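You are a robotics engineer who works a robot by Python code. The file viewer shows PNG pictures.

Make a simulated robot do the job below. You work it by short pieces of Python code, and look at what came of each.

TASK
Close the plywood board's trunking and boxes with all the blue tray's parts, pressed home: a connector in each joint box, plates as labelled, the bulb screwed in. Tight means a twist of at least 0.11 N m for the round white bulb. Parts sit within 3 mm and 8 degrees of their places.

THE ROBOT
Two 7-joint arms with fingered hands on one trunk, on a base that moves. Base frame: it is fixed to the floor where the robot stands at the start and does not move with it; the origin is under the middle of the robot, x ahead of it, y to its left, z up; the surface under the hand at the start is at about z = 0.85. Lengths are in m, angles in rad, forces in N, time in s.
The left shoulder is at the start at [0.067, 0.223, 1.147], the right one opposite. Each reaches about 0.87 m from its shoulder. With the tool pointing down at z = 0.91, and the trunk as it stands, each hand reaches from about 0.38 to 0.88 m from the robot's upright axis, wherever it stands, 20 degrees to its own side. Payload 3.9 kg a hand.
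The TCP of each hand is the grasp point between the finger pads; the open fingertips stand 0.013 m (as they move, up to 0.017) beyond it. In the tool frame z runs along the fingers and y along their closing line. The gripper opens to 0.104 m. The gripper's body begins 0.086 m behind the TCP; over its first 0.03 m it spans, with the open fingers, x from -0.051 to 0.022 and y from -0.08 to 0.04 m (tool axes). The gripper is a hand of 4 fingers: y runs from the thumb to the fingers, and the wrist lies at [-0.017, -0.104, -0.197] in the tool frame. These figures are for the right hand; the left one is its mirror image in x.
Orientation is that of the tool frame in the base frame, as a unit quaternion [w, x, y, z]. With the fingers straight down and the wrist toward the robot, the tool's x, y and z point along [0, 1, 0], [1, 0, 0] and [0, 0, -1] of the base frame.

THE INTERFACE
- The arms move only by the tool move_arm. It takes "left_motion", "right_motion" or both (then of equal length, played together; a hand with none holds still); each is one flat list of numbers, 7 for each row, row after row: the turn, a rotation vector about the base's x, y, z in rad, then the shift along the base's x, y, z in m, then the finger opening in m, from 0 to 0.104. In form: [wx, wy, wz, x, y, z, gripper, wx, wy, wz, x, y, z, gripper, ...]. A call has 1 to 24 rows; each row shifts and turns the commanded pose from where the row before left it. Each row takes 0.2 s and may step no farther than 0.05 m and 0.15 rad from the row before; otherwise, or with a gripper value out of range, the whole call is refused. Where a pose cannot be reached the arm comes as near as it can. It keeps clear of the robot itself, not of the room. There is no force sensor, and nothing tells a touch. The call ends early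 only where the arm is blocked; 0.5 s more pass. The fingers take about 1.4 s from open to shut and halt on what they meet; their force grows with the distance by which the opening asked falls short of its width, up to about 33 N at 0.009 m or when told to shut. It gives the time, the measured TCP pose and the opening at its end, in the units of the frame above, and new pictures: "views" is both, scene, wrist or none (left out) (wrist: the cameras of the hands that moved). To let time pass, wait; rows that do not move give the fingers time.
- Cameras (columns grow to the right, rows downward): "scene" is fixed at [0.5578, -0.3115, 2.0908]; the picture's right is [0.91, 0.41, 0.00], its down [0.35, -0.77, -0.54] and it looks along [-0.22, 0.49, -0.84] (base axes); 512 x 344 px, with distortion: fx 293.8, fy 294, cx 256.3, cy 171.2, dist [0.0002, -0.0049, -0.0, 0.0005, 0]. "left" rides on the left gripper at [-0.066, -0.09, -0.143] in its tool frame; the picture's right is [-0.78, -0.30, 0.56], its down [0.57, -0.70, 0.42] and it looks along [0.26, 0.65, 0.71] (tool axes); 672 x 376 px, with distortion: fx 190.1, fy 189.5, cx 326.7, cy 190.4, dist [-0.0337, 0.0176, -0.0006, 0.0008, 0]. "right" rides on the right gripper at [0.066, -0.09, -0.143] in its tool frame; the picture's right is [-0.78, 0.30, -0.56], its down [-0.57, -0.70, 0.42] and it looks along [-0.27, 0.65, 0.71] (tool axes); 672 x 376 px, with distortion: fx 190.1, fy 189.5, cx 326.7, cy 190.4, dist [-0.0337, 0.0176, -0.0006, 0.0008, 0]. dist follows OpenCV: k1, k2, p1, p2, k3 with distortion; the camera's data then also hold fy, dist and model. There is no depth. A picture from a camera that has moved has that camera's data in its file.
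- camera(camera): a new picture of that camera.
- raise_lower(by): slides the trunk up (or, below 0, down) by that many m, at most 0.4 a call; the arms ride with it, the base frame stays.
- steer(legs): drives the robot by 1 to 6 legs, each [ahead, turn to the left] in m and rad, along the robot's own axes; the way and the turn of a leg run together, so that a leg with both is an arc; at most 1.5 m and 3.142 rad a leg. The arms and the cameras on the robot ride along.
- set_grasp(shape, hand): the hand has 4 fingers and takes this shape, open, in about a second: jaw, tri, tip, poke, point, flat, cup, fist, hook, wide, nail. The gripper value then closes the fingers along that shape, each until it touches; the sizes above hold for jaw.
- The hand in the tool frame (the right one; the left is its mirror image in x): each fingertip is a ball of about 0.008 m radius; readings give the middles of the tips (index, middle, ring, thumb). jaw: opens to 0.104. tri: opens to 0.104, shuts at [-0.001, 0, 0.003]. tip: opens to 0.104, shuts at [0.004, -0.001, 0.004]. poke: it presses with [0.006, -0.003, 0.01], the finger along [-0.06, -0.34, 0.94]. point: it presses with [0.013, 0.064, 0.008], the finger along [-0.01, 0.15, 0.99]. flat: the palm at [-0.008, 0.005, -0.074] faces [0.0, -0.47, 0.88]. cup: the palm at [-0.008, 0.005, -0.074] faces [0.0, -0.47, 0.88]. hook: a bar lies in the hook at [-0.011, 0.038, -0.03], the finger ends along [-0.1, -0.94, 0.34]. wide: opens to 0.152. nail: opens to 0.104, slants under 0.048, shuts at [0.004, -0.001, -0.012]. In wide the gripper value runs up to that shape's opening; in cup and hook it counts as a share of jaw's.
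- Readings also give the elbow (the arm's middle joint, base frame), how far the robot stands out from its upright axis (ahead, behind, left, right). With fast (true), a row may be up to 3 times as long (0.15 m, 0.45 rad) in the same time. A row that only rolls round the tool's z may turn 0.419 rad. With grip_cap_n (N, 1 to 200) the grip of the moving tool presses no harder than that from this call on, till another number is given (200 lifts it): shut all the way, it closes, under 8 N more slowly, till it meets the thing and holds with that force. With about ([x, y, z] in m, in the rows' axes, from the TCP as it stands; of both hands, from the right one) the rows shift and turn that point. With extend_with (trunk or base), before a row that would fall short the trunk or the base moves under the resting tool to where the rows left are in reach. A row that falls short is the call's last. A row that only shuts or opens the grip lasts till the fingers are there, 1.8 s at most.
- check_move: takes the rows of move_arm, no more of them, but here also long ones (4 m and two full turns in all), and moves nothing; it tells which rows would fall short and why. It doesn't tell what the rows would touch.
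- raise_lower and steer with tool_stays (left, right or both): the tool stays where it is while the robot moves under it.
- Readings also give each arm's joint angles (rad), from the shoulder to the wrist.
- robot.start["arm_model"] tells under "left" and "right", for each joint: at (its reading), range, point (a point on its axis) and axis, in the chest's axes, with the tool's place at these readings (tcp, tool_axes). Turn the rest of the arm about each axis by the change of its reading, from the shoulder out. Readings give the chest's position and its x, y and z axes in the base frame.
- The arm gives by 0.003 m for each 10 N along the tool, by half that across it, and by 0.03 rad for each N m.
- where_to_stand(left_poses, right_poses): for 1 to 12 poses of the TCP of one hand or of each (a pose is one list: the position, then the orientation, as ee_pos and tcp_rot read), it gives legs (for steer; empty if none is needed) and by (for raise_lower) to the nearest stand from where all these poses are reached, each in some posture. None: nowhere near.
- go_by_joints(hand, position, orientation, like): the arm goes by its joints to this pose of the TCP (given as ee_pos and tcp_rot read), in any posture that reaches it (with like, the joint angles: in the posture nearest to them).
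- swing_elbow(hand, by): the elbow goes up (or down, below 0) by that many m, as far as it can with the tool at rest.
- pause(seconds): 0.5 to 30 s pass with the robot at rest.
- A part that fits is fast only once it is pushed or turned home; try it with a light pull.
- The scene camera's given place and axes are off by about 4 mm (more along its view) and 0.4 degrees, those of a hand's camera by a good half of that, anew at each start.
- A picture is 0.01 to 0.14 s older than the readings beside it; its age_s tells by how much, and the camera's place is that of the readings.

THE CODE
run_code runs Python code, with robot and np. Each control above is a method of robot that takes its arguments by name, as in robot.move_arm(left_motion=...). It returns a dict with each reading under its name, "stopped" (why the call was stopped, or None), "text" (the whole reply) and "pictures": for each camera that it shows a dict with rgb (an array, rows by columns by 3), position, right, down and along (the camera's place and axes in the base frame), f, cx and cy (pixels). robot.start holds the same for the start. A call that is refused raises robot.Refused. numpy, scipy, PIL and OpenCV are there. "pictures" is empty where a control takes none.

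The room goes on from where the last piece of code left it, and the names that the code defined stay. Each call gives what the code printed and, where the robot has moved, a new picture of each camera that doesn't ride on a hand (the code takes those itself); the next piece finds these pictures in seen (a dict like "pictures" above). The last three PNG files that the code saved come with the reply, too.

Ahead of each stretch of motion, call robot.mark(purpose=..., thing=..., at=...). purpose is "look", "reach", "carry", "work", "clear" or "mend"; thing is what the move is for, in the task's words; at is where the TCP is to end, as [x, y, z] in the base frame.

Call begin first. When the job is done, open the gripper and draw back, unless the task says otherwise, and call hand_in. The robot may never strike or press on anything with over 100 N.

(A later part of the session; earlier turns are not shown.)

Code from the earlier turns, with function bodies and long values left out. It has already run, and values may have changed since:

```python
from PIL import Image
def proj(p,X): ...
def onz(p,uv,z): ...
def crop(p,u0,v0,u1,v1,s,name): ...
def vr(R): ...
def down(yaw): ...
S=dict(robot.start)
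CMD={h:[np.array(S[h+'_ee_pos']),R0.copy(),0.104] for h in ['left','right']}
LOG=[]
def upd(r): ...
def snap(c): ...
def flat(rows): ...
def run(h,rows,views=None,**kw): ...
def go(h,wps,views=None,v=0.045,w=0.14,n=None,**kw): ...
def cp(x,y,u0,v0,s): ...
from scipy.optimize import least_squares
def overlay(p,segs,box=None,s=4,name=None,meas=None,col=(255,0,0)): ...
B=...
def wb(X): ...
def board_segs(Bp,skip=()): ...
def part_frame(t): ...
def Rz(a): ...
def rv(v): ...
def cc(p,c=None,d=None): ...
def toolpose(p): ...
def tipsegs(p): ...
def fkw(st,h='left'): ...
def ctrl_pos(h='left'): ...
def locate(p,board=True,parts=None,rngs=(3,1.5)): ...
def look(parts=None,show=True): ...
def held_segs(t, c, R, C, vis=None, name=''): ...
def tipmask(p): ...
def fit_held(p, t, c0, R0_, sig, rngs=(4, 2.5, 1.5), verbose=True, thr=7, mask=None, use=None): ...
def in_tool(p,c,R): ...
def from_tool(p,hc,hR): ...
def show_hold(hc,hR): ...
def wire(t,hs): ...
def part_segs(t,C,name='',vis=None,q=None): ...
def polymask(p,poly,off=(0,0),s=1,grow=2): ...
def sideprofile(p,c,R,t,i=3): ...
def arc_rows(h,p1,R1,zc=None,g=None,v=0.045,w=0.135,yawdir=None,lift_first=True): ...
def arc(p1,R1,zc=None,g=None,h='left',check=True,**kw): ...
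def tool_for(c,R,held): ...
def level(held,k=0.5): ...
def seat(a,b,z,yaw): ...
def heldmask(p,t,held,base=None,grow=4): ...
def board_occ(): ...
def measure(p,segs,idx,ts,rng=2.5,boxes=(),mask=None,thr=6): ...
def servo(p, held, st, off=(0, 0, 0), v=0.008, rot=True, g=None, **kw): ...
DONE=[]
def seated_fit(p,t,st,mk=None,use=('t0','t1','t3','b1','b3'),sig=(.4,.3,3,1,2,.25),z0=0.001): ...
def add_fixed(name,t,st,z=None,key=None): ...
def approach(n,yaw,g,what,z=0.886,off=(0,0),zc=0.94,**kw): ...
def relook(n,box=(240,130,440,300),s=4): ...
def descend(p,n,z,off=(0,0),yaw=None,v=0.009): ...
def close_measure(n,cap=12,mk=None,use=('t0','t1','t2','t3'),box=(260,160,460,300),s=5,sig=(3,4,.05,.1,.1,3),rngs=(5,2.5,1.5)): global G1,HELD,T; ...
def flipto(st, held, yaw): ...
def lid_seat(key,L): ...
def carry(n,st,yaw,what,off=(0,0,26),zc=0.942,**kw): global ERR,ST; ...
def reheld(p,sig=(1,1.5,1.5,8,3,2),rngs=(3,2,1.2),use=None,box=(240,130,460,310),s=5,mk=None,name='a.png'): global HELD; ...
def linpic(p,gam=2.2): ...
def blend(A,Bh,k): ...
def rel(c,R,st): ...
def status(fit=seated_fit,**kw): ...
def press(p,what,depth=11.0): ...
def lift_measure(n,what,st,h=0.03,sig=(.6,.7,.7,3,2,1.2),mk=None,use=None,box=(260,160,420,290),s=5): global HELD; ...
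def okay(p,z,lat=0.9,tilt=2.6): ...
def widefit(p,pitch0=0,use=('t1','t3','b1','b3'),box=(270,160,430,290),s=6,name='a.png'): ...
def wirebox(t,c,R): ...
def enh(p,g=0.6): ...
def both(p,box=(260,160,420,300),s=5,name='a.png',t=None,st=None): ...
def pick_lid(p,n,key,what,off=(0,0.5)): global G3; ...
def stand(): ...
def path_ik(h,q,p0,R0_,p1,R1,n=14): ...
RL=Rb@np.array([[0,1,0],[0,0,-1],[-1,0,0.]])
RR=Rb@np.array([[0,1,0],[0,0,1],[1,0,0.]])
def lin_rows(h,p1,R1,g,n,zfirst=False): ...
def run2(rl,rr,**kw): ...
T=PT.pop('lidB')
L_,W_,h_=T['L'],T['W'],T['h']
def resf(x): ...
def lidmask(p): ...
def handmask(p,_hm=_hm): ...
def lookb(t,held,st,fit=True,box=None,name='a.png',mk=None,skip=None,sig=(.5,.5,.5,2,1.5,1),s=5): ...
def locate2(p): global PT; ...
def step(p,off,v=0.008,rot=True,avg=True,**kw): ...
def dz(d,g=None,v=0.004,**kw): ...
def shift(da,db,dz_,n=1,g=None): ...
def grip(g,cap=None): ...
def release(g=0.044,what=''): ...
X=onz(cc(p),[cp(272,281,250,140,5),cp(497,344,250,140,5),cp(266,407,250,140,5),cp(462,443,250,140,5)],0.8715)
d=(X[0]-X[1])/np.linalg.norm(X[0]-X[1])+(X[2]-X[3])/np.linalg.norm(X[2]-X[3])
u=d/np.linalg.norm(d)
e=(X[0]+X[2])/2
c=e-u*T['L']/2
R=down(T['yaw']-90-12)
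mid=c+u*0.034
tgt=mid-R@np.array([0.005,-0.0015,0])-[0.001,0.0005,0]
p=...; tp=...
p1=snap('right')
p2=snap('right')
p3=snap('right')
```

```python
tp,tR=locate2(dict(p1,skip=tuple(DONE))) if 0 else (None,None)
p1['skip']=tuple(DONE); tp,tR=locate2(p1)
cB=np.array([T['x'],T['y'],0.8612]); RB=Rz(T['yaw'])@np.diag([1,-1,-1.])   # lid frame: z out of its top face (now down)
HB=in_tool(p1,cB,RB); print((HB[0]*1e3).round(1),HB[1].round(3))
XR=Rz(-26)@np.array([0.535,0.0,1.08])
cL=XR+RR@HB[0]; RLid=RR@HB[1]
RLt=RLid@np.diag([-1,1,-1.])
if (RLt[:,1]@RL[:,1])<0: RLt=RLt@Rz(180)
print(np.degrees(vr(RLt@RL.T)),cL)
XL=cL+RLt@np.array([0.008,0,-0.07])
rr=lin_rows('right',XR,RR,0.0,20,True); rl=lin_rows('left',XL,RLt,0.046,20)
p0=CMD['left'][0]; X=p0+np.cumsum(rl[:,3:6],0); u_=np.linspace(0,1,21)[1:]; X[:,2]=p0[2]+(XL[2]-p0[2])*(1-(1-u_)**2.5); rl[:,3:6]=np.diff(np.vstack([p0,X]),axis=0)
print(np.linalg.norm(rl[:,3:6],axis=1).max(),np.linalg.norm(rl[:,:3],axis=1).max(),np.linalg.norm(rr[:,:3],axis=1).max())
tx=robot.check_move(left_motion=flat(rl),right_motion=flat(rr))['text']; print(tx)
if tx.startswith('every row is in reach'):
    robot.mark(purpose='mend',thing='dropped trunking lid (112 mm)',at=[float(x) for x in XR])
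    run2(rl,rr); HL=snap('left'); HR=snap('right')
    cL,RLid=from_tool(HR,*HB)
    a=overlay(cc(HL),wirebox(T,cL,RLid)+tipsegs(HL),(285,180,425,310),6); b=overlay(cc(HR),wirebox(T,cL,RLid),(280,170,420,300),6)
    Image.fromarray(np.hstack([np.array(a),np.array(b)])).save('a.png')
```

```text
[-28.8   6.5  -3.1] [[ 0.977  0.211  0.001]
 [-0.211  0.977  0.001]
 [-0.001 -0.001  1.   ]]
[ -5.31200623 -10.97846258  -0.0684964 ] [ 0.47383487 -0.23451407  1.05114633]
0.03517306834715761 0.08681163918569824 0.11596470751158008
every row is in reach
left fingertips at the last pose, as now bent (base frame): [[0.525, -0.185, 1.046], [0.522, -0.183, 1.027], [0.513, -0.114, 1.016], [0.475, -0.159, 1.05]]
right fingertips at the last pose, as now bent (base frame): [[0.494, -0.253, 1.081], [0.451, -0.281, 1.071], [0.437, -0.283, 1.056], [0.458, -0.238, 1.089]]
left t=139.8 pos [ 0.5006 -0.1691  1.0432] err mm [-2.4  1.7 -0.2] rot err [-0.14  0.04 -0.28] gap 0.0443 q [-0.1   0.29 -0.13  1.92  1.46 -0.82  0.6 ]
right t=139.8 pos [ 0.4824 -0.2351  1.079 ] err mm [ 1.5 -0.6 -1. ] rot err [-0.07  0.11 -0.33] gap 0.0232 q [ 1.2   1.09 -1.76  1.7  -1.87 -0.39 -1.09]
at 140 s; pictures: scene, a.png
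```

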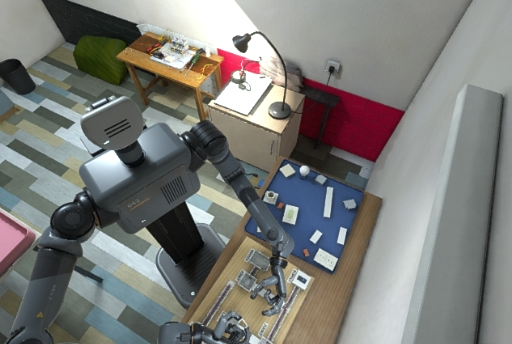

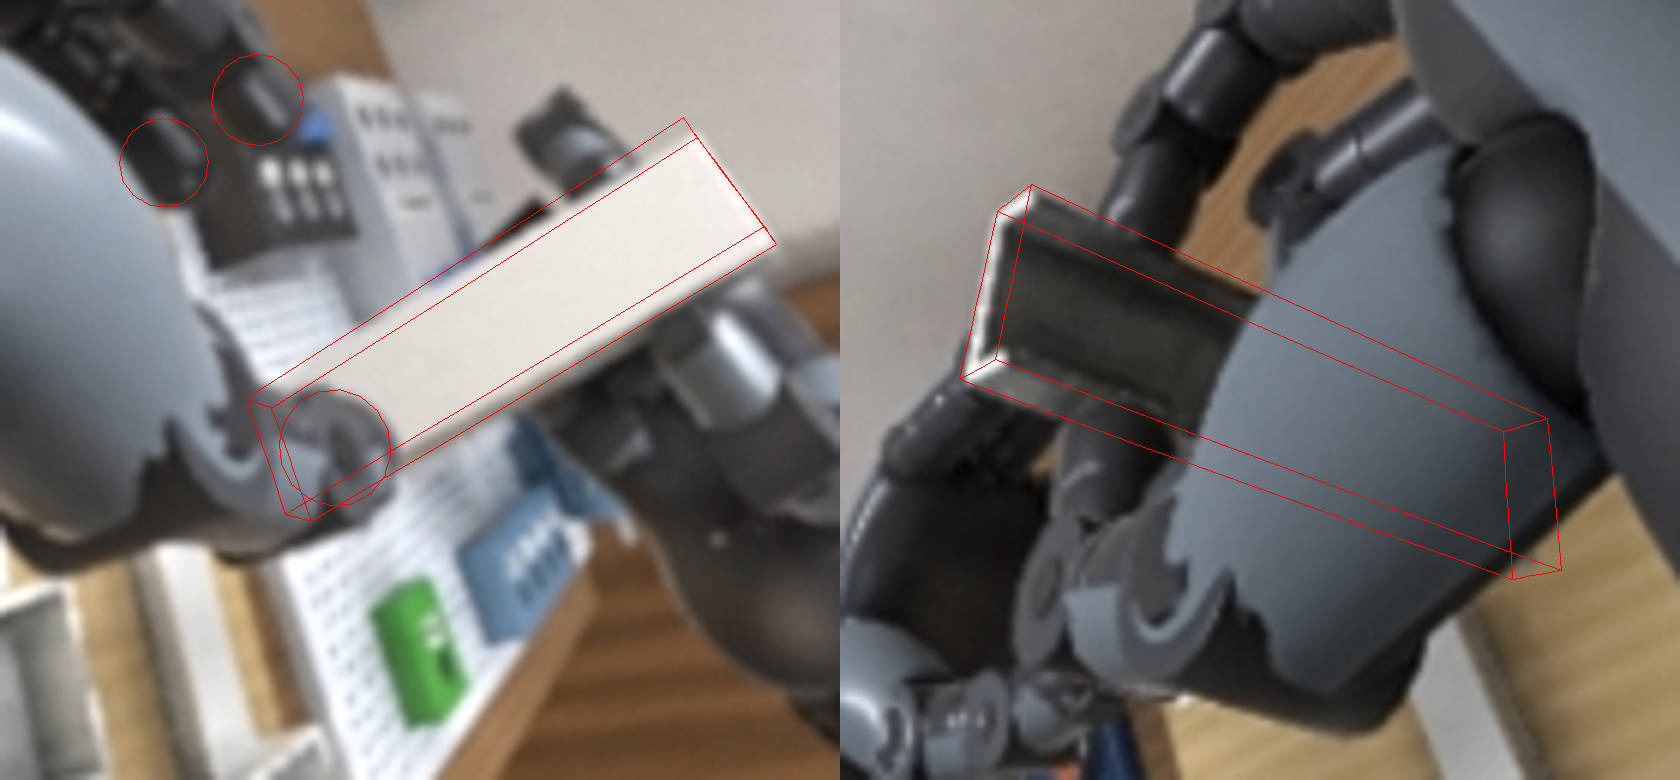

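```python
Xs=proj(cc(HR),np.array([cL+RLid@np.array([L_/2,s*W_/2,z]) for s in(1,-1) for z in(-h_,0)])); print((Xs-[280,170]+.5)*6+[840,0])
obs=[(HR,[L_/2,W_/2,-h_],cp(1036-840,192,280,170,6)),(HR,[L_/2,-W_/2,-h_],cp(1003-840,366,280,170,6)),(HR,[L_/2,-W_/2,0],cp(966-840,378,280,170,6)),(HR,[L_/2,W_/2,0],cp(999-840,211,280,170,6)),
     (HL,[L_/2,W_/2,0],cp(691,127,285,180,6)),(HL,[L_/2,-W_/2,0],cp(771,234,285,180,6))]
c0,R0_=cL,RLid
s=least_squares(resf,np.zeros(6)); print(s.x.round(2),s.fun.round(1)); c2=c0+R0_@s.x[:3]*1e-3;R2=R0_@rv(np.radians(s.x[3:]))
cL,RLid=fit_held(HL,dict(T,ch='rgb'),c2,R2,(1,1.5,1.5,2,1.5,2),rngs=(2.5,1.5),mask=handmask(HL),thr=5)
print((R2.T@(cL-c2)*1e3).round(1))
overlay(cc(HL),HL['hsegs'],(285,180,425,290),6,'b.png',HL['hmeas'])
RLt=RLid@np.diag([-1,1,-1.])
if (RLt[:,1]@RL[:,1])<0: RLt=RLt@Rz(180)
XL2=cL+RLt@np.array([0.006,0.001,-0.0003]); tpL,tRL=toolpose(HL); e=tpL-CMD['left'][0]; print(e)
rl=lin_rows('left',XL2-e,RLt@tRL.T@CMD['left'][1],0.046,6)
tx=robot.check_move(left_motion=flat(rl))['text']; print(tx)
if tx.startswith('every row is in reach'):
    run('left',rl); HL2=snap('left'); HR2=snap('right')
    a=overlay(cc(HL2),wirebox(T,cL,RLid)+tipsegs(HL2),(275,160,415,290),6); b=overlay(cc(HR2),wirebox(T,cL,RLid),(280,170,420,300),6)
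    Image.fromarray(np.hstack([np.array(a),np.array(b)])).save('a.png'); print(S['right_finger_gap'],S['left_fingertips'])
```

```text
[[1031.5734395   184.92785908]
 [ 997.20125029  211.41440631]
 [ 995.91083825  359.10342643]
 [ 959.91146601  379.77159331]]
[ 0.18 -0.51 -0.4  -0.39  1.55 -0.65] [ 0.3 -1.5 -0.1 -0.4 -0.5  1.7  0.4  0.3 -0.2 -0.6 -0.2  0.1  0.1 -0.3
 -0.3 -0.1  0.8 -0.3]
held dx [ 0.19  2.32 -7.08 11.84  1.85 -0.35] sd [0.21 0.5  1.13 1.18 1.01 0.33] {'t0': (15, -0.01), 't1': (55, -0.9), 't3': (52, 0.09), 'b3': (52, -1.09)}
[ 0.2  2.3 -7.1]
[-0.00358196  0.00243975 -0.00100331]
every row is in reach
left fingertips at the last pose, as now bent (base frame): [[0.503, -0.256, 1.05], [0.501, -0.253, 1.029], [0.477, -0.185, 1.024], [0.444, -0.238, 1.052]]
left t=141.4 pos [ 0.4748 -0.2429  1.0479] err mm [-1.2  1.9  1.5] rot err [-0.26 -0.09 -0.39] gap 0.0444 q [-0.13  0.18 -0.42  2.    0.74 -0.54  1.04]
0.0231 [[-0.0101, 0.0299, 0.0034], [0.0113, 0.031, 0.0037], [0.0295, -0.0071, -0.0538], [-0.0002, -0.0311, 0.0041]]
at 141 s; pictures: scene, b.png, a.png
```

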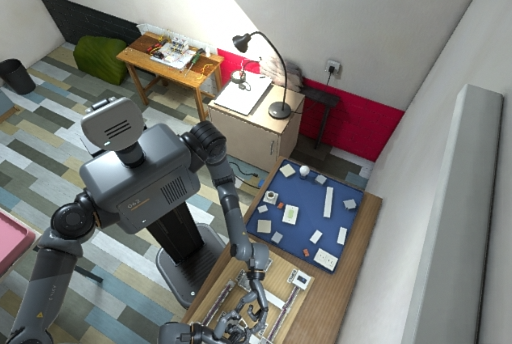

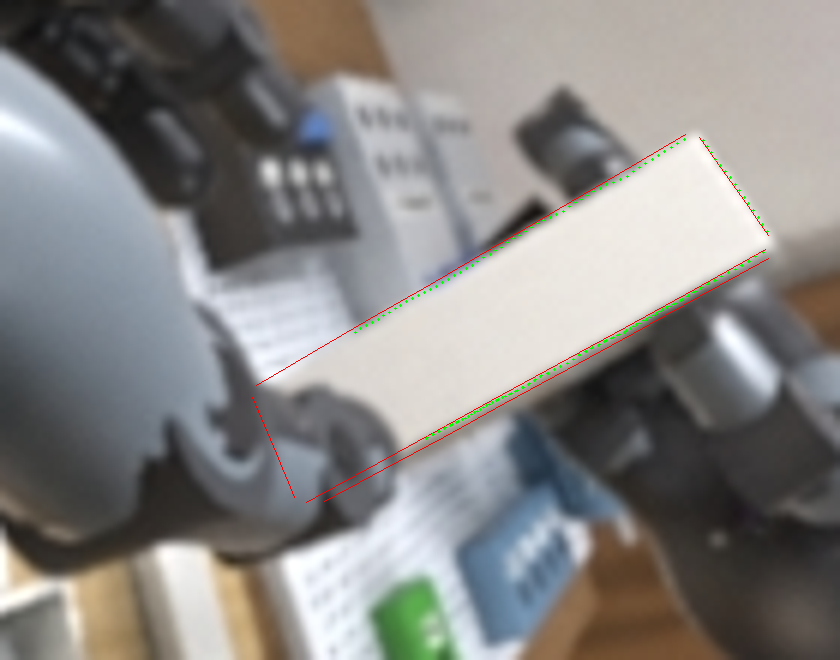

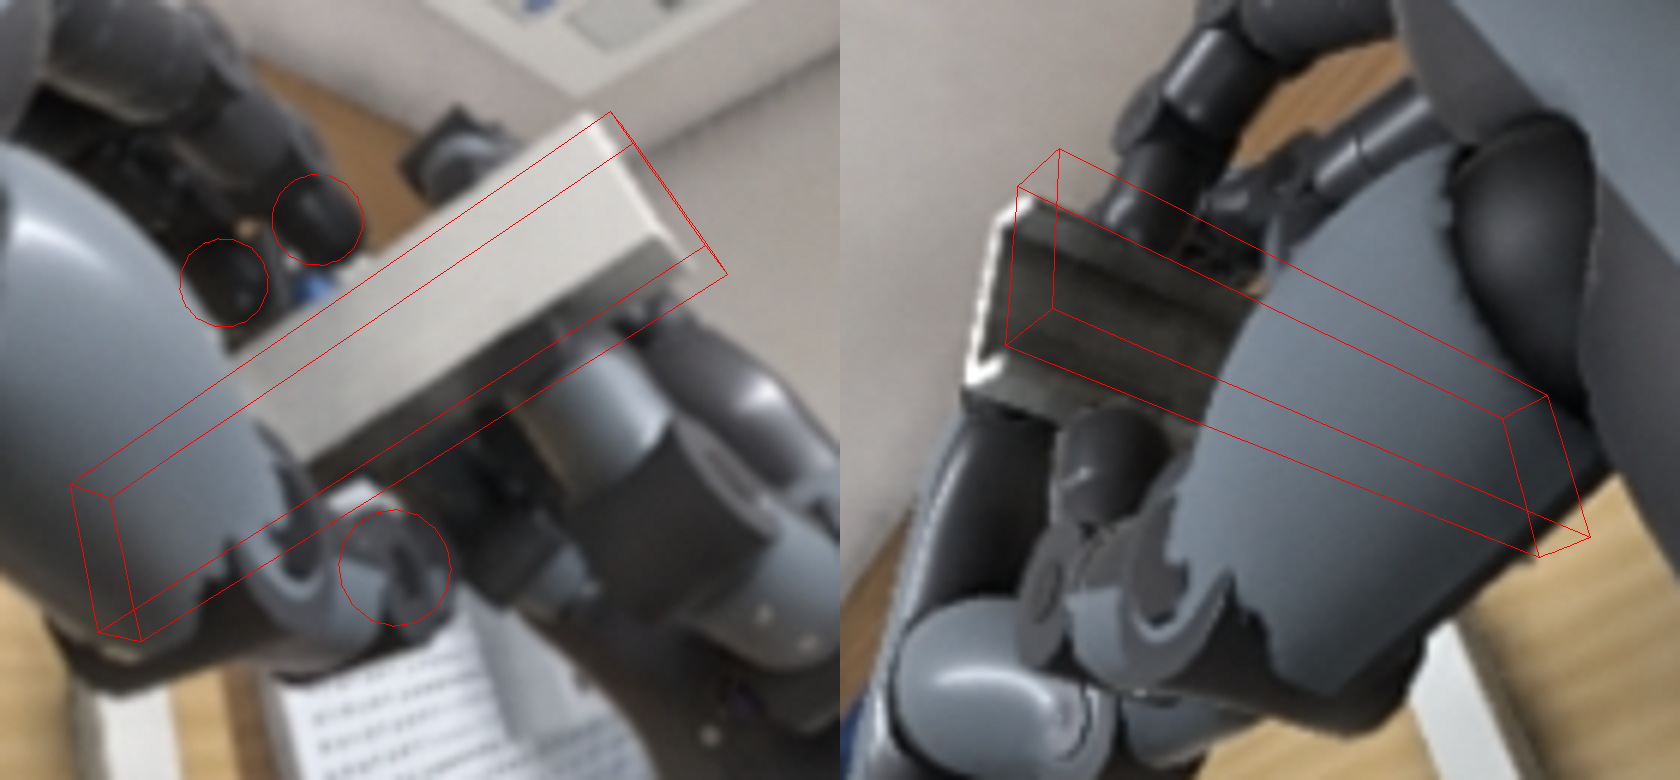

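```python
obs=[(HR2,[L_/2,W_/2,-h_],cp(1036-840,194,280,170,6)),(HR2,[L_/2,-W_/2,-h_],cp(1003-840,368,280,170,6)),(HR2,[L_/2,-W_/2,0],cp(967-840,381,280,170,6)),(HR2,[L_/2,W_/2,0],cp(1000-840,214,280,170,6)),
     (HL2,[L_/2,W_/2,0],cp(582,116,275,160,6)),(HL2,[L_/2,-W_/2,0],cp(655,236,275,160,6)),(HL2,[L_/2,-W_/2,-h_],cp(691,272,275,160,6))]
c0,R0_=c2,R2
s=least_squares(resf,np.zeros(6)); print(s.x.round(2),s.fun.round(1)); cL=c0+R0_@s.x[:3]*1e-3;RLid=R0_@rv(np.radians(s.x[3:]))
RLt=RLid@np.diag([-1,1,-1.])
if (RLt[:,1]@RL[:,1])<0: RLt=RLt@Rz(180)
XL2=cL+RLt@np.array([0.006,0.001,-0.0003]); tpL,tRL=toolpose(HL2); e=tpL-CMD['left'][0]; print(e,(RLt.T@(XL2-tpL)*1e3).round(1))
run('left',lin_rows('left',XL2-e,RLt@tRL.T@CMD['left'][1],0.046,3)); HL2=snap('left'); HR2=snap('right')
a=overlay(cc(HL2),wirebox(T,cL,RLid)+tipsegs(HL2),(275,160,415,290),6); b=overlay(cc(HR2),wirebox(T,cL,RLid),(280,170,420,300),6)
Image.fromarray(np.hstack([np.array(a),np.array(b)])).save('a.png'); show_hold(*in_tool(HL2,cL,RLid))
```

```text
[-1.99  0.84 -0.78 -0.02 -0.64 -1.24] [ 1.7 -0.3  2.6  1.4  2.   3.1  1.7  1.3  1.  -3.3  1.6 -3.4  1.8 -2.1
 -1.3  0.6 -0.5 -0.  -0.3 -0.6]
[-0.00157413  0.00140918 -0.00082614] [ 2.7 -3.5 -5.9]
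left t=142.5 pos [ 0.4721 -0.2362  1.0428] err mm [-3.   1.5 -1.8] rot err [ 0.08  0.09 -0.24] gap 0.0444 q [ 0.02  0.44 -0.44  1.92  1.36 -0.5   0.77]
in tool [-6.26 -0.67  0.42] rot [-0.25  0.19 -0.27]
at 142 s; pictures: scene, a.png
```

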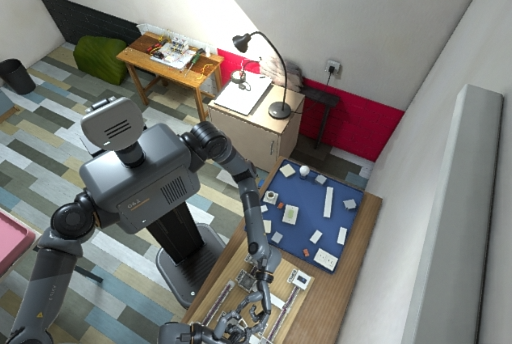

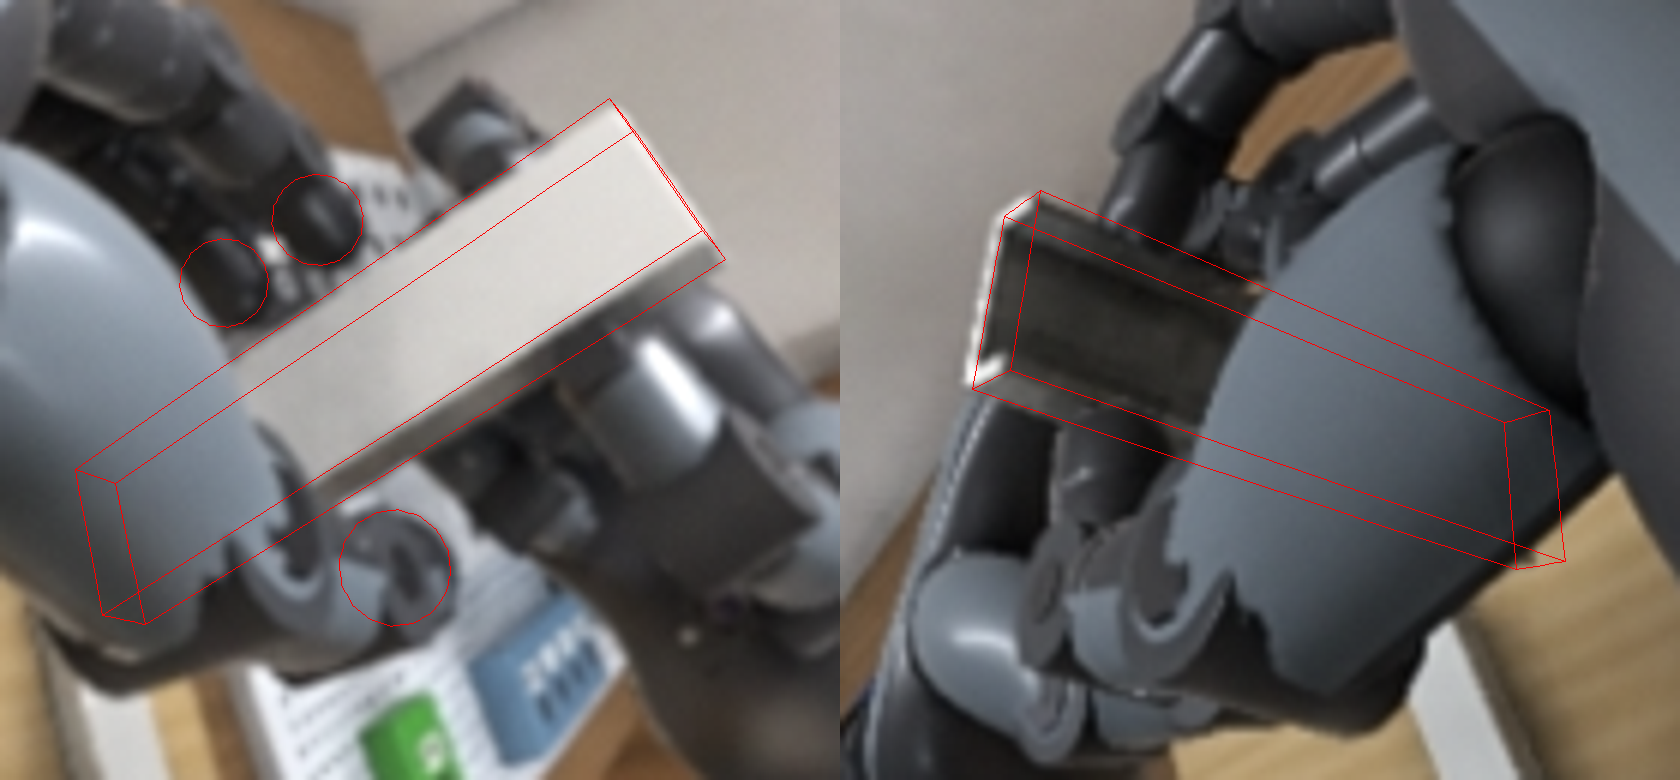

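```python
H='left'
grip(0.018,6); upd(robot.pause(seconds=0.8)); print(S['left_finger_gap'],np.round(np.array(S['left_fingertips'])*1e3,1).tolist())
if 0.0235<S['left_finger_gap']<0.029:
    robot.mark(purpose='clear',thing='trunking lid (112 mm)',at=[float(x) for x in CMD['right'][0]+RR@np.array([0,0,-0.05])])
    run('right',[[0,0,0,0,0,0,0.046]]); go('right',[(CMD['right'][0]+RR@np.array([0.0,0,-0.045]),None,None)],n=3)
HL3=snap('left'); HR3=snap('right'); print(S['left_finger_gap'])
a=overlay(cc(HL3),wirebox(T,cL,RLid),(275,160,415,290),6); b=overlay(cc(HR3),wirebox(T,cL,RLid),(255,190,395,320),6)
Image.fromarray(np.hstack([np.array(a),np.array(b)])).save('a.png')
```

```text
left t=143.6 pos [ 0.4721 -0.2361  1.0429] err mm [-3.   1.6 -1.7] rot err [ 0.08  0.09 -0.24] gap 0.027 q [ 0.02  0.44 -0.44  1.92  1.36 -0.5   0.77]
0.0254 [[-9.5, 20.2, 3.8], [11.2, 19.1, 4.0], [30.5, -6.4, -62.9], [0.0, -20.9, 3.2]]
right t=145.9 pos [ 0.4805 -0.235   1.0805] err mm [-0.4 -0.5  0.5] rot err [-0.01  0.16 -0.4 ] gap 0.0442 q [ 1.2   1.09 -1.76  1.7  -1.87 -0.39 -1.09]
right t=147.0 pos [ 0.4604 -0.275   1.0794] err mm [-0.7 -0.  -0.6] rot err [ 0.07  0.03 -0.43] gap 0.0444 q [ 1.26  1.18 -1.85  1.71 -2.   -0.47 -0.93]
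0.0253
at 147 s; pictures: scene, a.png
```

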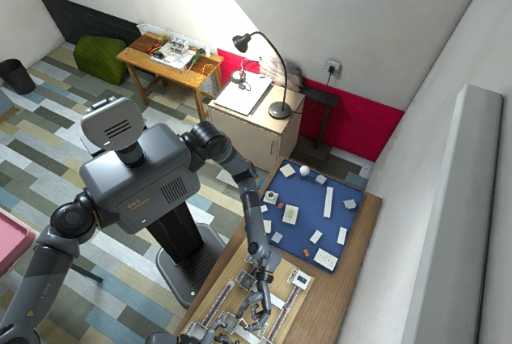

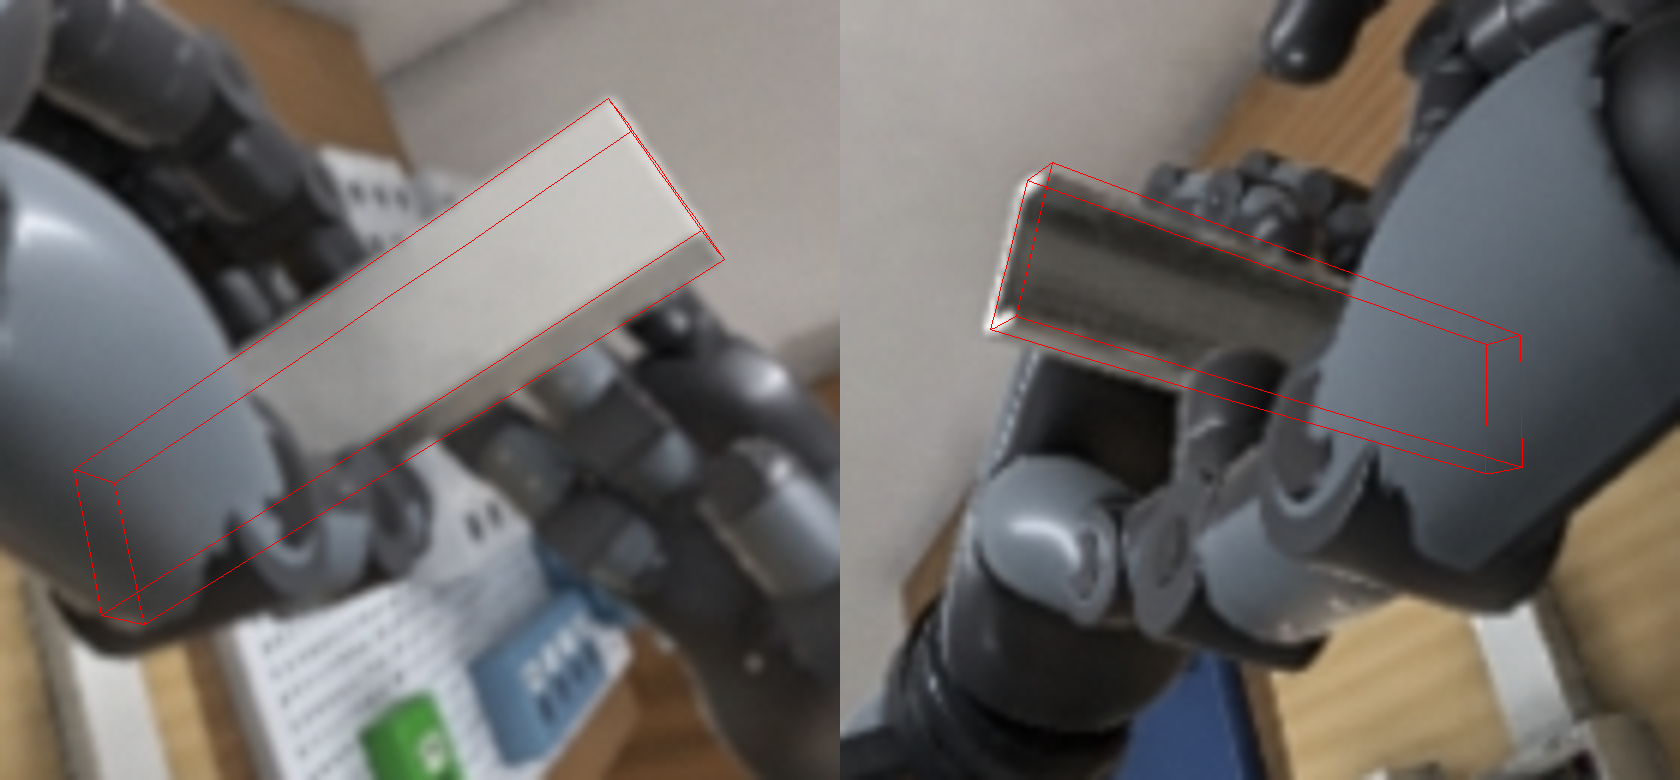

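```python
c,R=fit_held(HL3,dict(T,ch='rgb'),cL,RLid,(1,1.2,.8,1.5,1,1.5),rngs=(2,1.2),mask=lidmask(HL3),thr=4); HELD=in_tool(HL3,c,R); show_hold(*HELD)
a=overlay(cc(HL3),HL3['hsegs'],(275,160,415,290),5,None,HL3['hmeas']); b=overlay(cc(HR3),wirebox(T,c,R),(255,190,395,320),5)
Image.fromarray(np.hstack([np.array(a),np.array(b)])).save('b.png')
assert abs(HELD[0][2]*1e3-0.4)<2.5
HELD=level(HELD,0.5)
ST=flipto(lid_seat('B',T['L']),HELD,-8); ERR=[]
tp,tR=tool_for(ST[0]+Rz(B['yaw'])@np.array([0,1.5,30])*1e-3,ST[1],HELD); print(tp)
g=CMD['left'][2]
rl=np.vstack([[[0,0,0,0,0,0,g]]*2,lin_rows('left',tp+[0,0,0.03],tR,g,15),[[0,0,0,0,0,-0.01,g]]*3])
rr=lin_rows('right',np.array([0.22,-0.50,1.13]),Rz(-20)@CMD['right'][1],0.046,20)
p0=CMD['right'][0]; u_=np.linspace(0,1,21)[1:]; X=p0+(np.array([0.22,-0.50,1.13])-p0)*(1-(1-u_)**1.8)[:,None]; rr[:,3:6]=np.diff(np.vstack([p0,X]),axis=0)
tx=robot.check_move(left_motion=flat(rl),right_motion=flat(rr))['text']; print(tx)
if tx.startswith('every row is in reach'):
    robot.mark(purpose='carry',thing='trunking lid (112 mm)',at=[float(x) for x in tool_for(*ST,HELD)[0]])
    run2(rl,rr); p=lookb(T,HELD,ST,s=6)
```

```text
held dx [ 0.54  0.5  -0.03 -1.07  0.1  -0.54] sd [0.15 0.43 0.68 0.81 0.66 0.39] {'t0': (15, 0.04), 't1': (27, -0.05), 't3': (36, -0.06), 'b3': (26, 0.0)}
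in tool [-6.64 -0.1   0.39] rot [-0.2   1.26 -0.8 ]
[ 0.58195651 -0.17971222  0.9073642 ]
every row is in reach
left fingertips at the last pose, as now bent (base frame): [[0.599, -0.189, 0.903], [0.602, -0.169, 0.904], [0.579, -0.147, 0.97], [0.56, -0.175, 0.904]]
right fingertips at the last pose, as now bent (base frame): [[0.234, -0.53, 1.127], [0.181, -0.525, 1.122], [0.168, -0.523, 1.106], [0.191, -0.488, 1.144]]
left t=151.5 pos [ 0.582  -0.177   0.9079] err mm [0.  2.7 0.5] rot err [ 0.21  0.38 -0.22] gap 0.0246 q [ 0.45  0.38 -0.84  1.52 -0.04 -1.33  1.29]
right t=151.5 pos [ 0.2194 -0.5001  1.131 ] err mm [-0.6 -0.1  1. ] rot err [-0.23 -0.06 -0.02] gap 0.0444 q [ 1.23  2.08 -2.04  1.94 -2.44 -0.78 -0.56]
tool vs cmd [-0.2  2.7 -0.6] [0.21 0.16 0.07] n [117, 74, 53, 74] d [-0.02 -0.03 -0.11  0.29 -1.89  0.32] gap 0.0246
pred [-0.61  4.12 29.36] [0.19 0.19 0.07]
held dx [-0.7  -0.43 -0.09 -0.12  1.46  0.1 ] sd [0.14 0.27 0.42 0.86 0.74 0.42] {'t0': (15, -0.06), 't1': (27, 0.06), 't3': (35, -0.03), 'b3': (35, 0.23)}
seen [-1.04  4.82 29.27] [1.65 0.31 0.16]
at 151 s; pictures: scene, b.png, a.png
```

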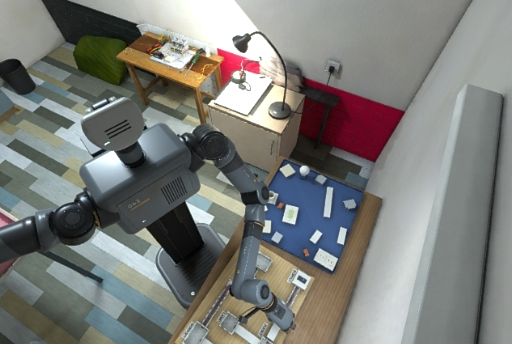

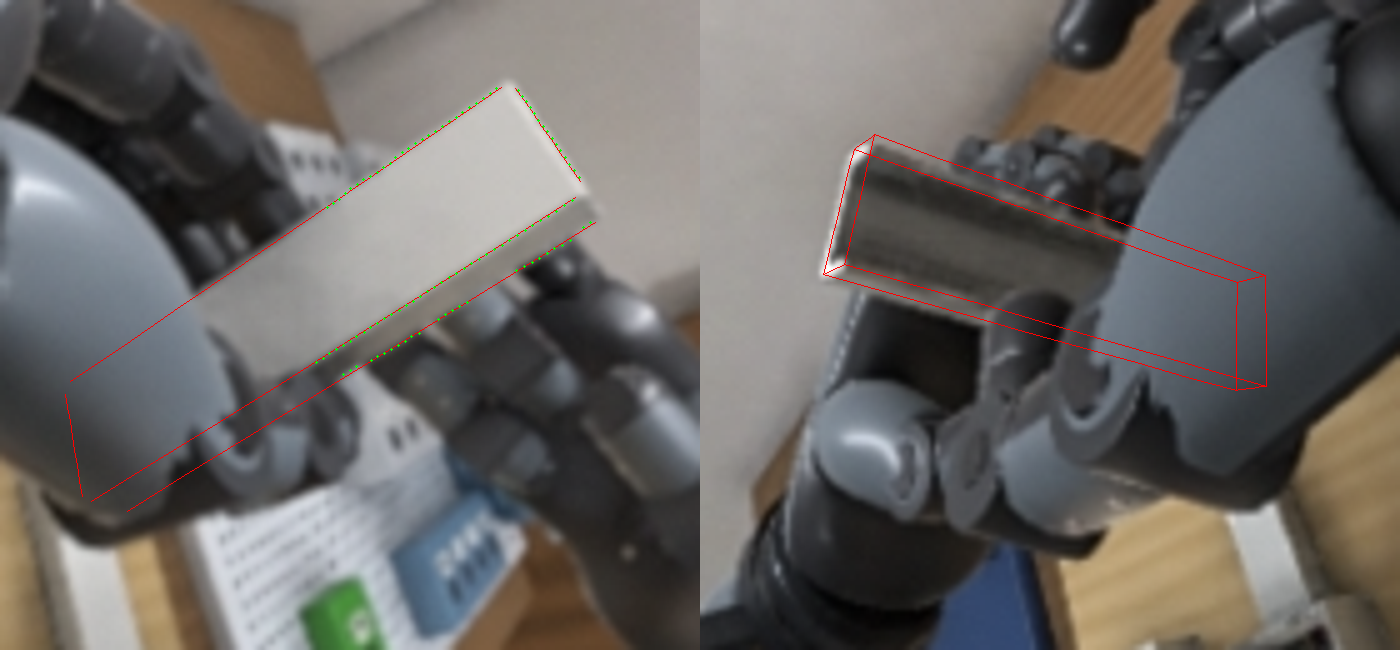

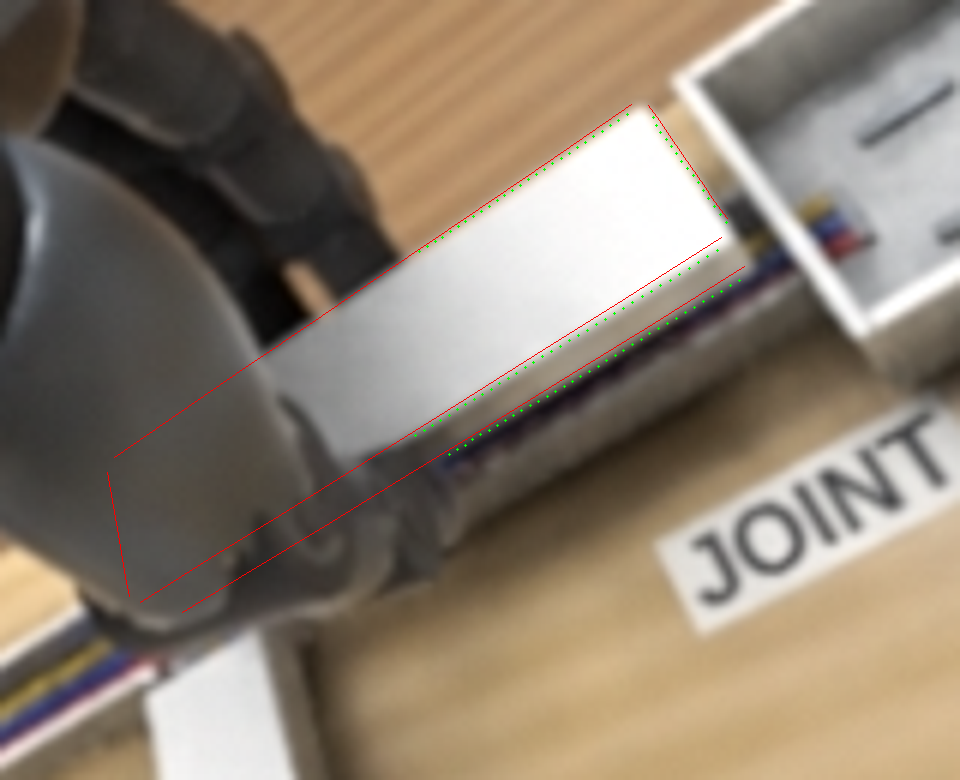

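```python
import inspect
HELD_old=HELD
HELD=in_tool(p,*p['seen']); show_hold(*HELD)
p=lookb(T,HELD,ST)
crop(p,150,60,560,376,3,'b.png')
sc=snap('scene'); crop(sc,60,0,460,344,3,'c.png')
print(T, ST[0], CMD['left'][0])
```

```text
in tool [-5.93 -0.52  0.48] rot [ 1.36  0.74 -0.7 ]
tool vs cmd [-0.2  2.7 -0.6] [0.22 0.17 0.07] n [116, 73, 52, 74] d [-0.02 -0.04 -0.1   0.3  -1.9   0.33] gap 0.0246
pred [-1.04  4.81 29.26] [1.66 0.32 0.16]
held dx [ 0.08 -0.09  0.1   0.19 -0.25 -0.15] sd [0.14 0.27 0.42 0.85 0.74 0.42] {'t0': (15, 0.05), 't1': (27, 0.07), 't3': (35, -0.06), 'b3': (35, 0.2)}
seen [-1.12  4.73 29.35] [1.41 0.13 0.01]
{'x': np.float64(0.5161009057148436), 'y': np.float64(-0.18198422765423916), 'yaw': np.float64(95.49875609219816), 'L': np.float64(0.1120641892680295), 'W': 0.0275, 'z': 0.8715, 'h': 0.0105, 'k': 'lid', 'ch': 'rgb'} [ 0.58082589 -0.1877694   0.8769637 ] [ 0.58195651 -0.17971222  0.9073642 ]
at 151 s; pictures: a.png, b.png, c.png
```

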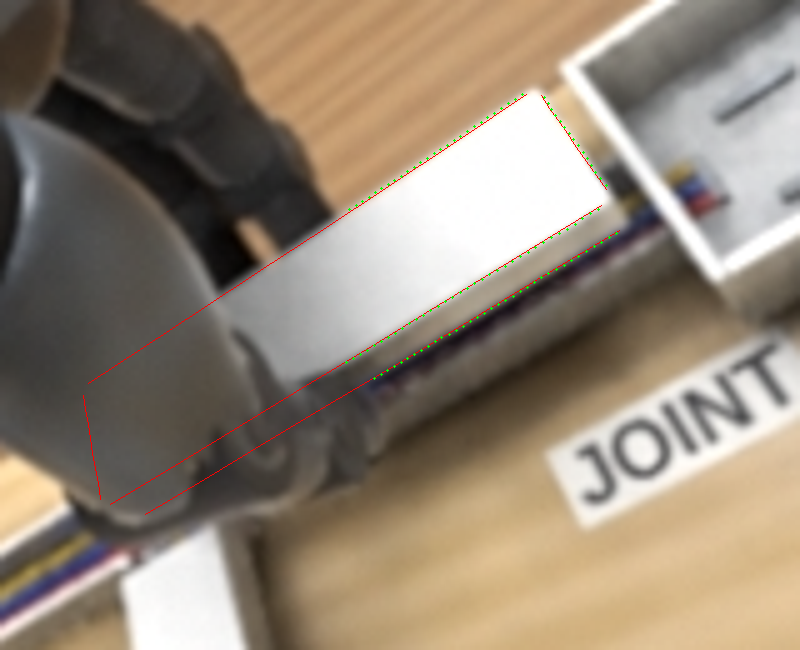

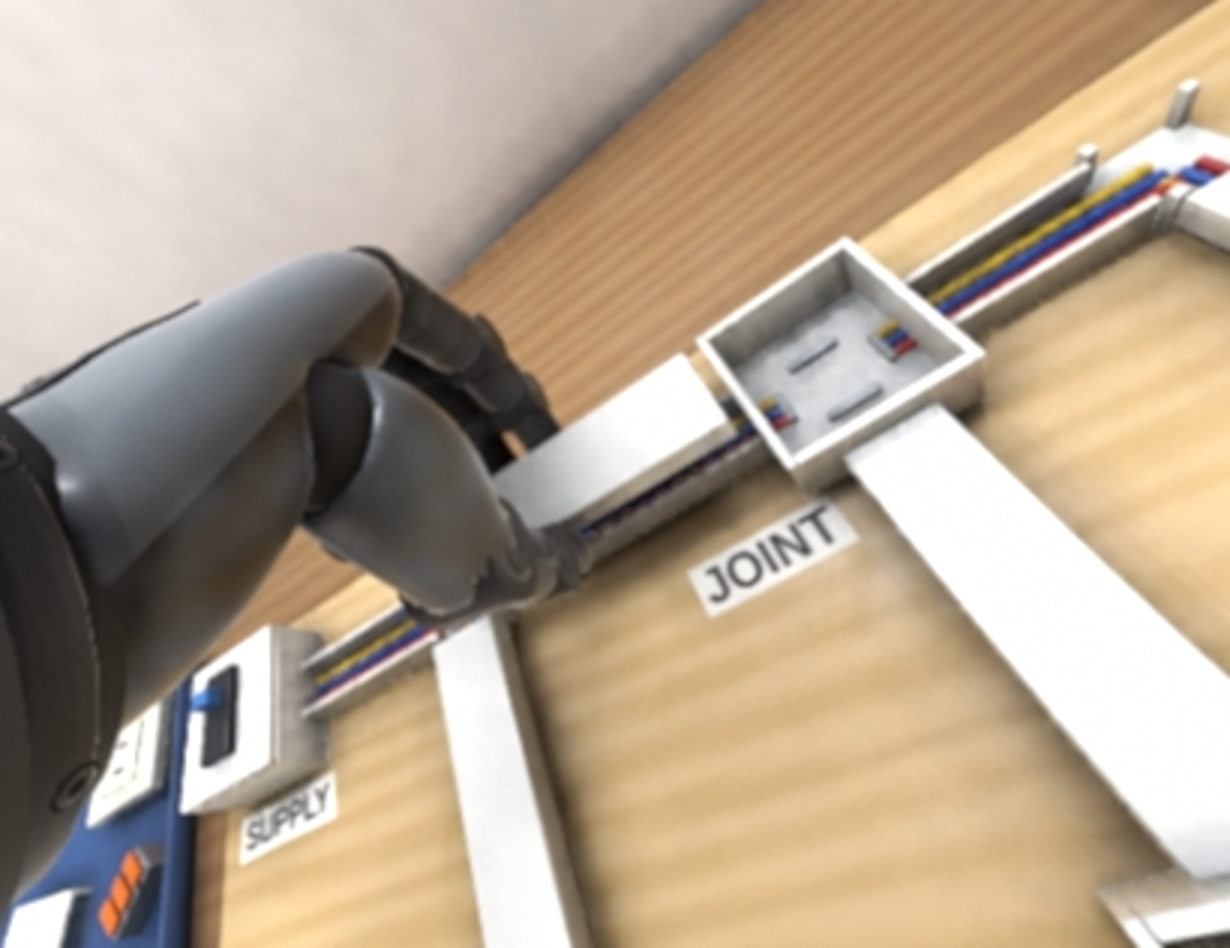

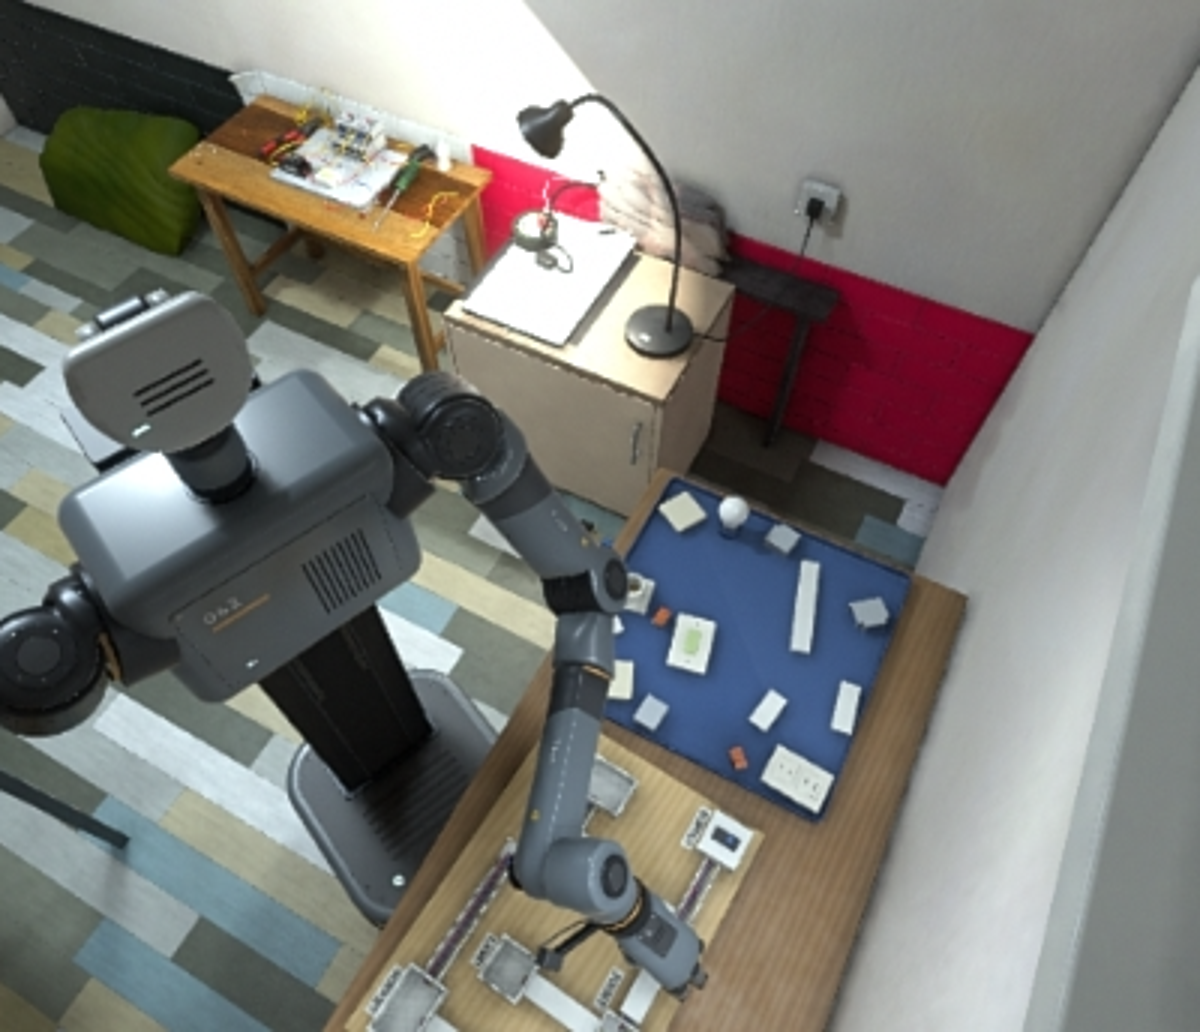

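```python
HELD=in_tool(p,*p['seen'])
robot.mark(purpose='carry',thing='trunking lid (tee to joint box)',at=[float(x) for x in tool_for(*ST,HELD)[0]])
step(p,(0,1.0,12.5))
p=lookb(T,HELD,ST)
```

```text
left t=152.5 pos [ 0.5807 -0.1813  0.8904] err mm [-1.9  2.3  0. ] rot err [ 0.32  0.23 -0.13] gap 0.0263 q [ 0.44  0.36 -0.85  1.48 -0.06 -1.27  1.31]
tool vs cmd [-1.   2.1  0.3] [0.24 0.04 0.12] n [91, 73, 51, 74] d [-0.02 -0.02 -0.09  0.36 -0.21  0.28] gap 0.0263
pred [-0.7   0.29 13.39] [ 0.04 -0.12  0.06]
held dx [-0.37  0.51  0.03 -0.82  0.89  1.62] sd [0.14 0.28 0.42 0.85 0.73 0.43] {'t0': (15, -0.03), 't1': (26, -0.13), 't3': (35, 0.06), 'b3': (33, -0.41)}
seen [-0.2   0.66 13.42] [0.92 0.7  1.68]
at 153 s; pictures: scene, a.png
```

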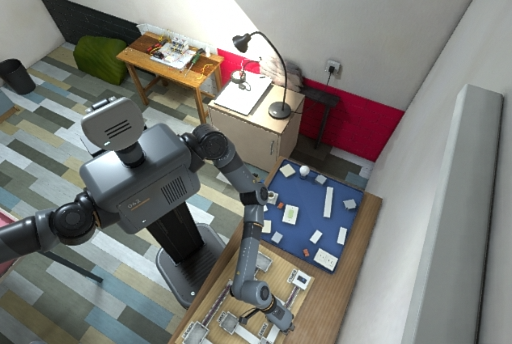

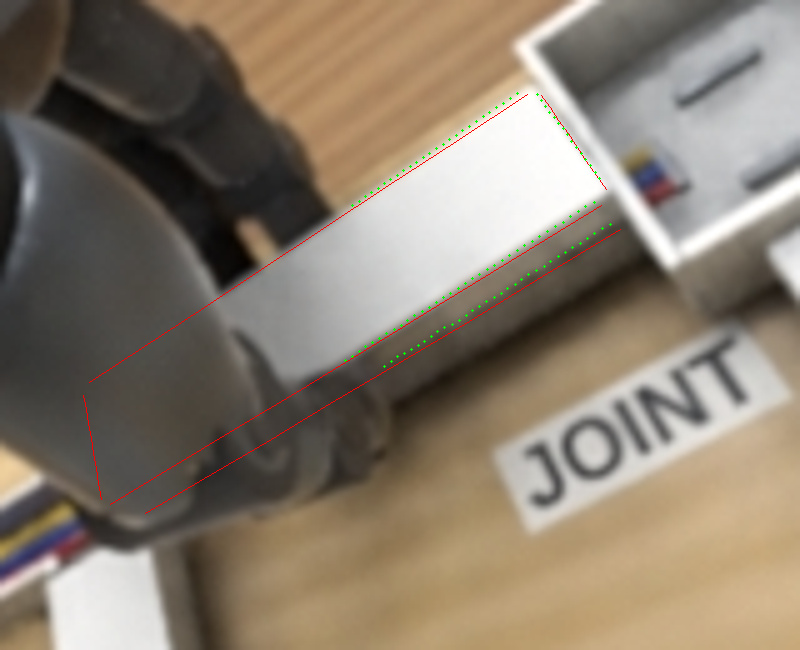

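```python
for L_ in LOG[-3:]:
    s=L_[4]; print({k:v for k,v in s.items() if 'left' in k and ('tip' in k or 'gap' in k)})
print(np.round(p['tips']*1e3,1))
HELD=in_tool(p,*p['seen'])
p=lookb(T,HELD,ST)
tp,tR=toolpose(p)
for t_ in p['tips']: print((wb(tp+tR@t_)*1e3).round(1))
print(B['a1']*1e3)
overlay(cc(p),board_segs(B,tuple(DONE))+tipsegs(p),(240,150,460,320),5,'b.png')
```

```text
{'left_finger_gap': 0.0253, 'left_fingertips': [[-0.0095, 0.0202, 0.0038], [0.0112, 0.0191, 0.004], [0.0302, -0.0052, -0.0629], [0.0, -0.0209, 0.0032]]}
{'left_finger_gap': 0.0253, 'left_fingertips': [[-0.0095, 0.0202, 0.0038], [0.0112, 0.0191, 0.004], [0.0302, -0.0052, -0.0629], [0.0, -0.0209, 0.0032]]}
{'left_finger_gap': 0.0263, 'left_fingertips': [[-0.0095, 0.0202, 0.0038], [0.012, 0.0202, 0.0029], [0.0297, -0.0037, -0.0637], [0.0, -0.0209, 0.0032]]}
[[ -9.5  20.2   3.8]
 [ 12.   20.2   2.9]
 [ 29.7  -3.7 -63.7]
 [  0.  -20.9   3.2]]
tool vs cmd [-1.1  2.1  0.3] [0.25 0.04 0.12] n [90, 73, 51, 74] d [-0.02 -0.03 -0.08  0.4  -0.22  0.27] gap 0.0263
pred [-0.21  0.65 13.41] [0.93 0.7  1.68]
held dx [ 0.14  0.12 -0.12  0.29  0.53  0.34] sd [0.15 0.28 0.41 0.86 0.74 0.44] {'t0': (15, -0.03), 't1': (26, -0.15), 't3': (35, 0.05), 'b3': (33, -0.3)}
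seen [-0.08  0.52 13.29] [1.47 0.41 2.01]
[150.8   7.5 887.2]
[150.5  29.  887.7]
[125.5  47.5 953.7]
[109.6  16.3 887.2]
130.64311492763693
at 153 s; pictures: a.png, b.png
```

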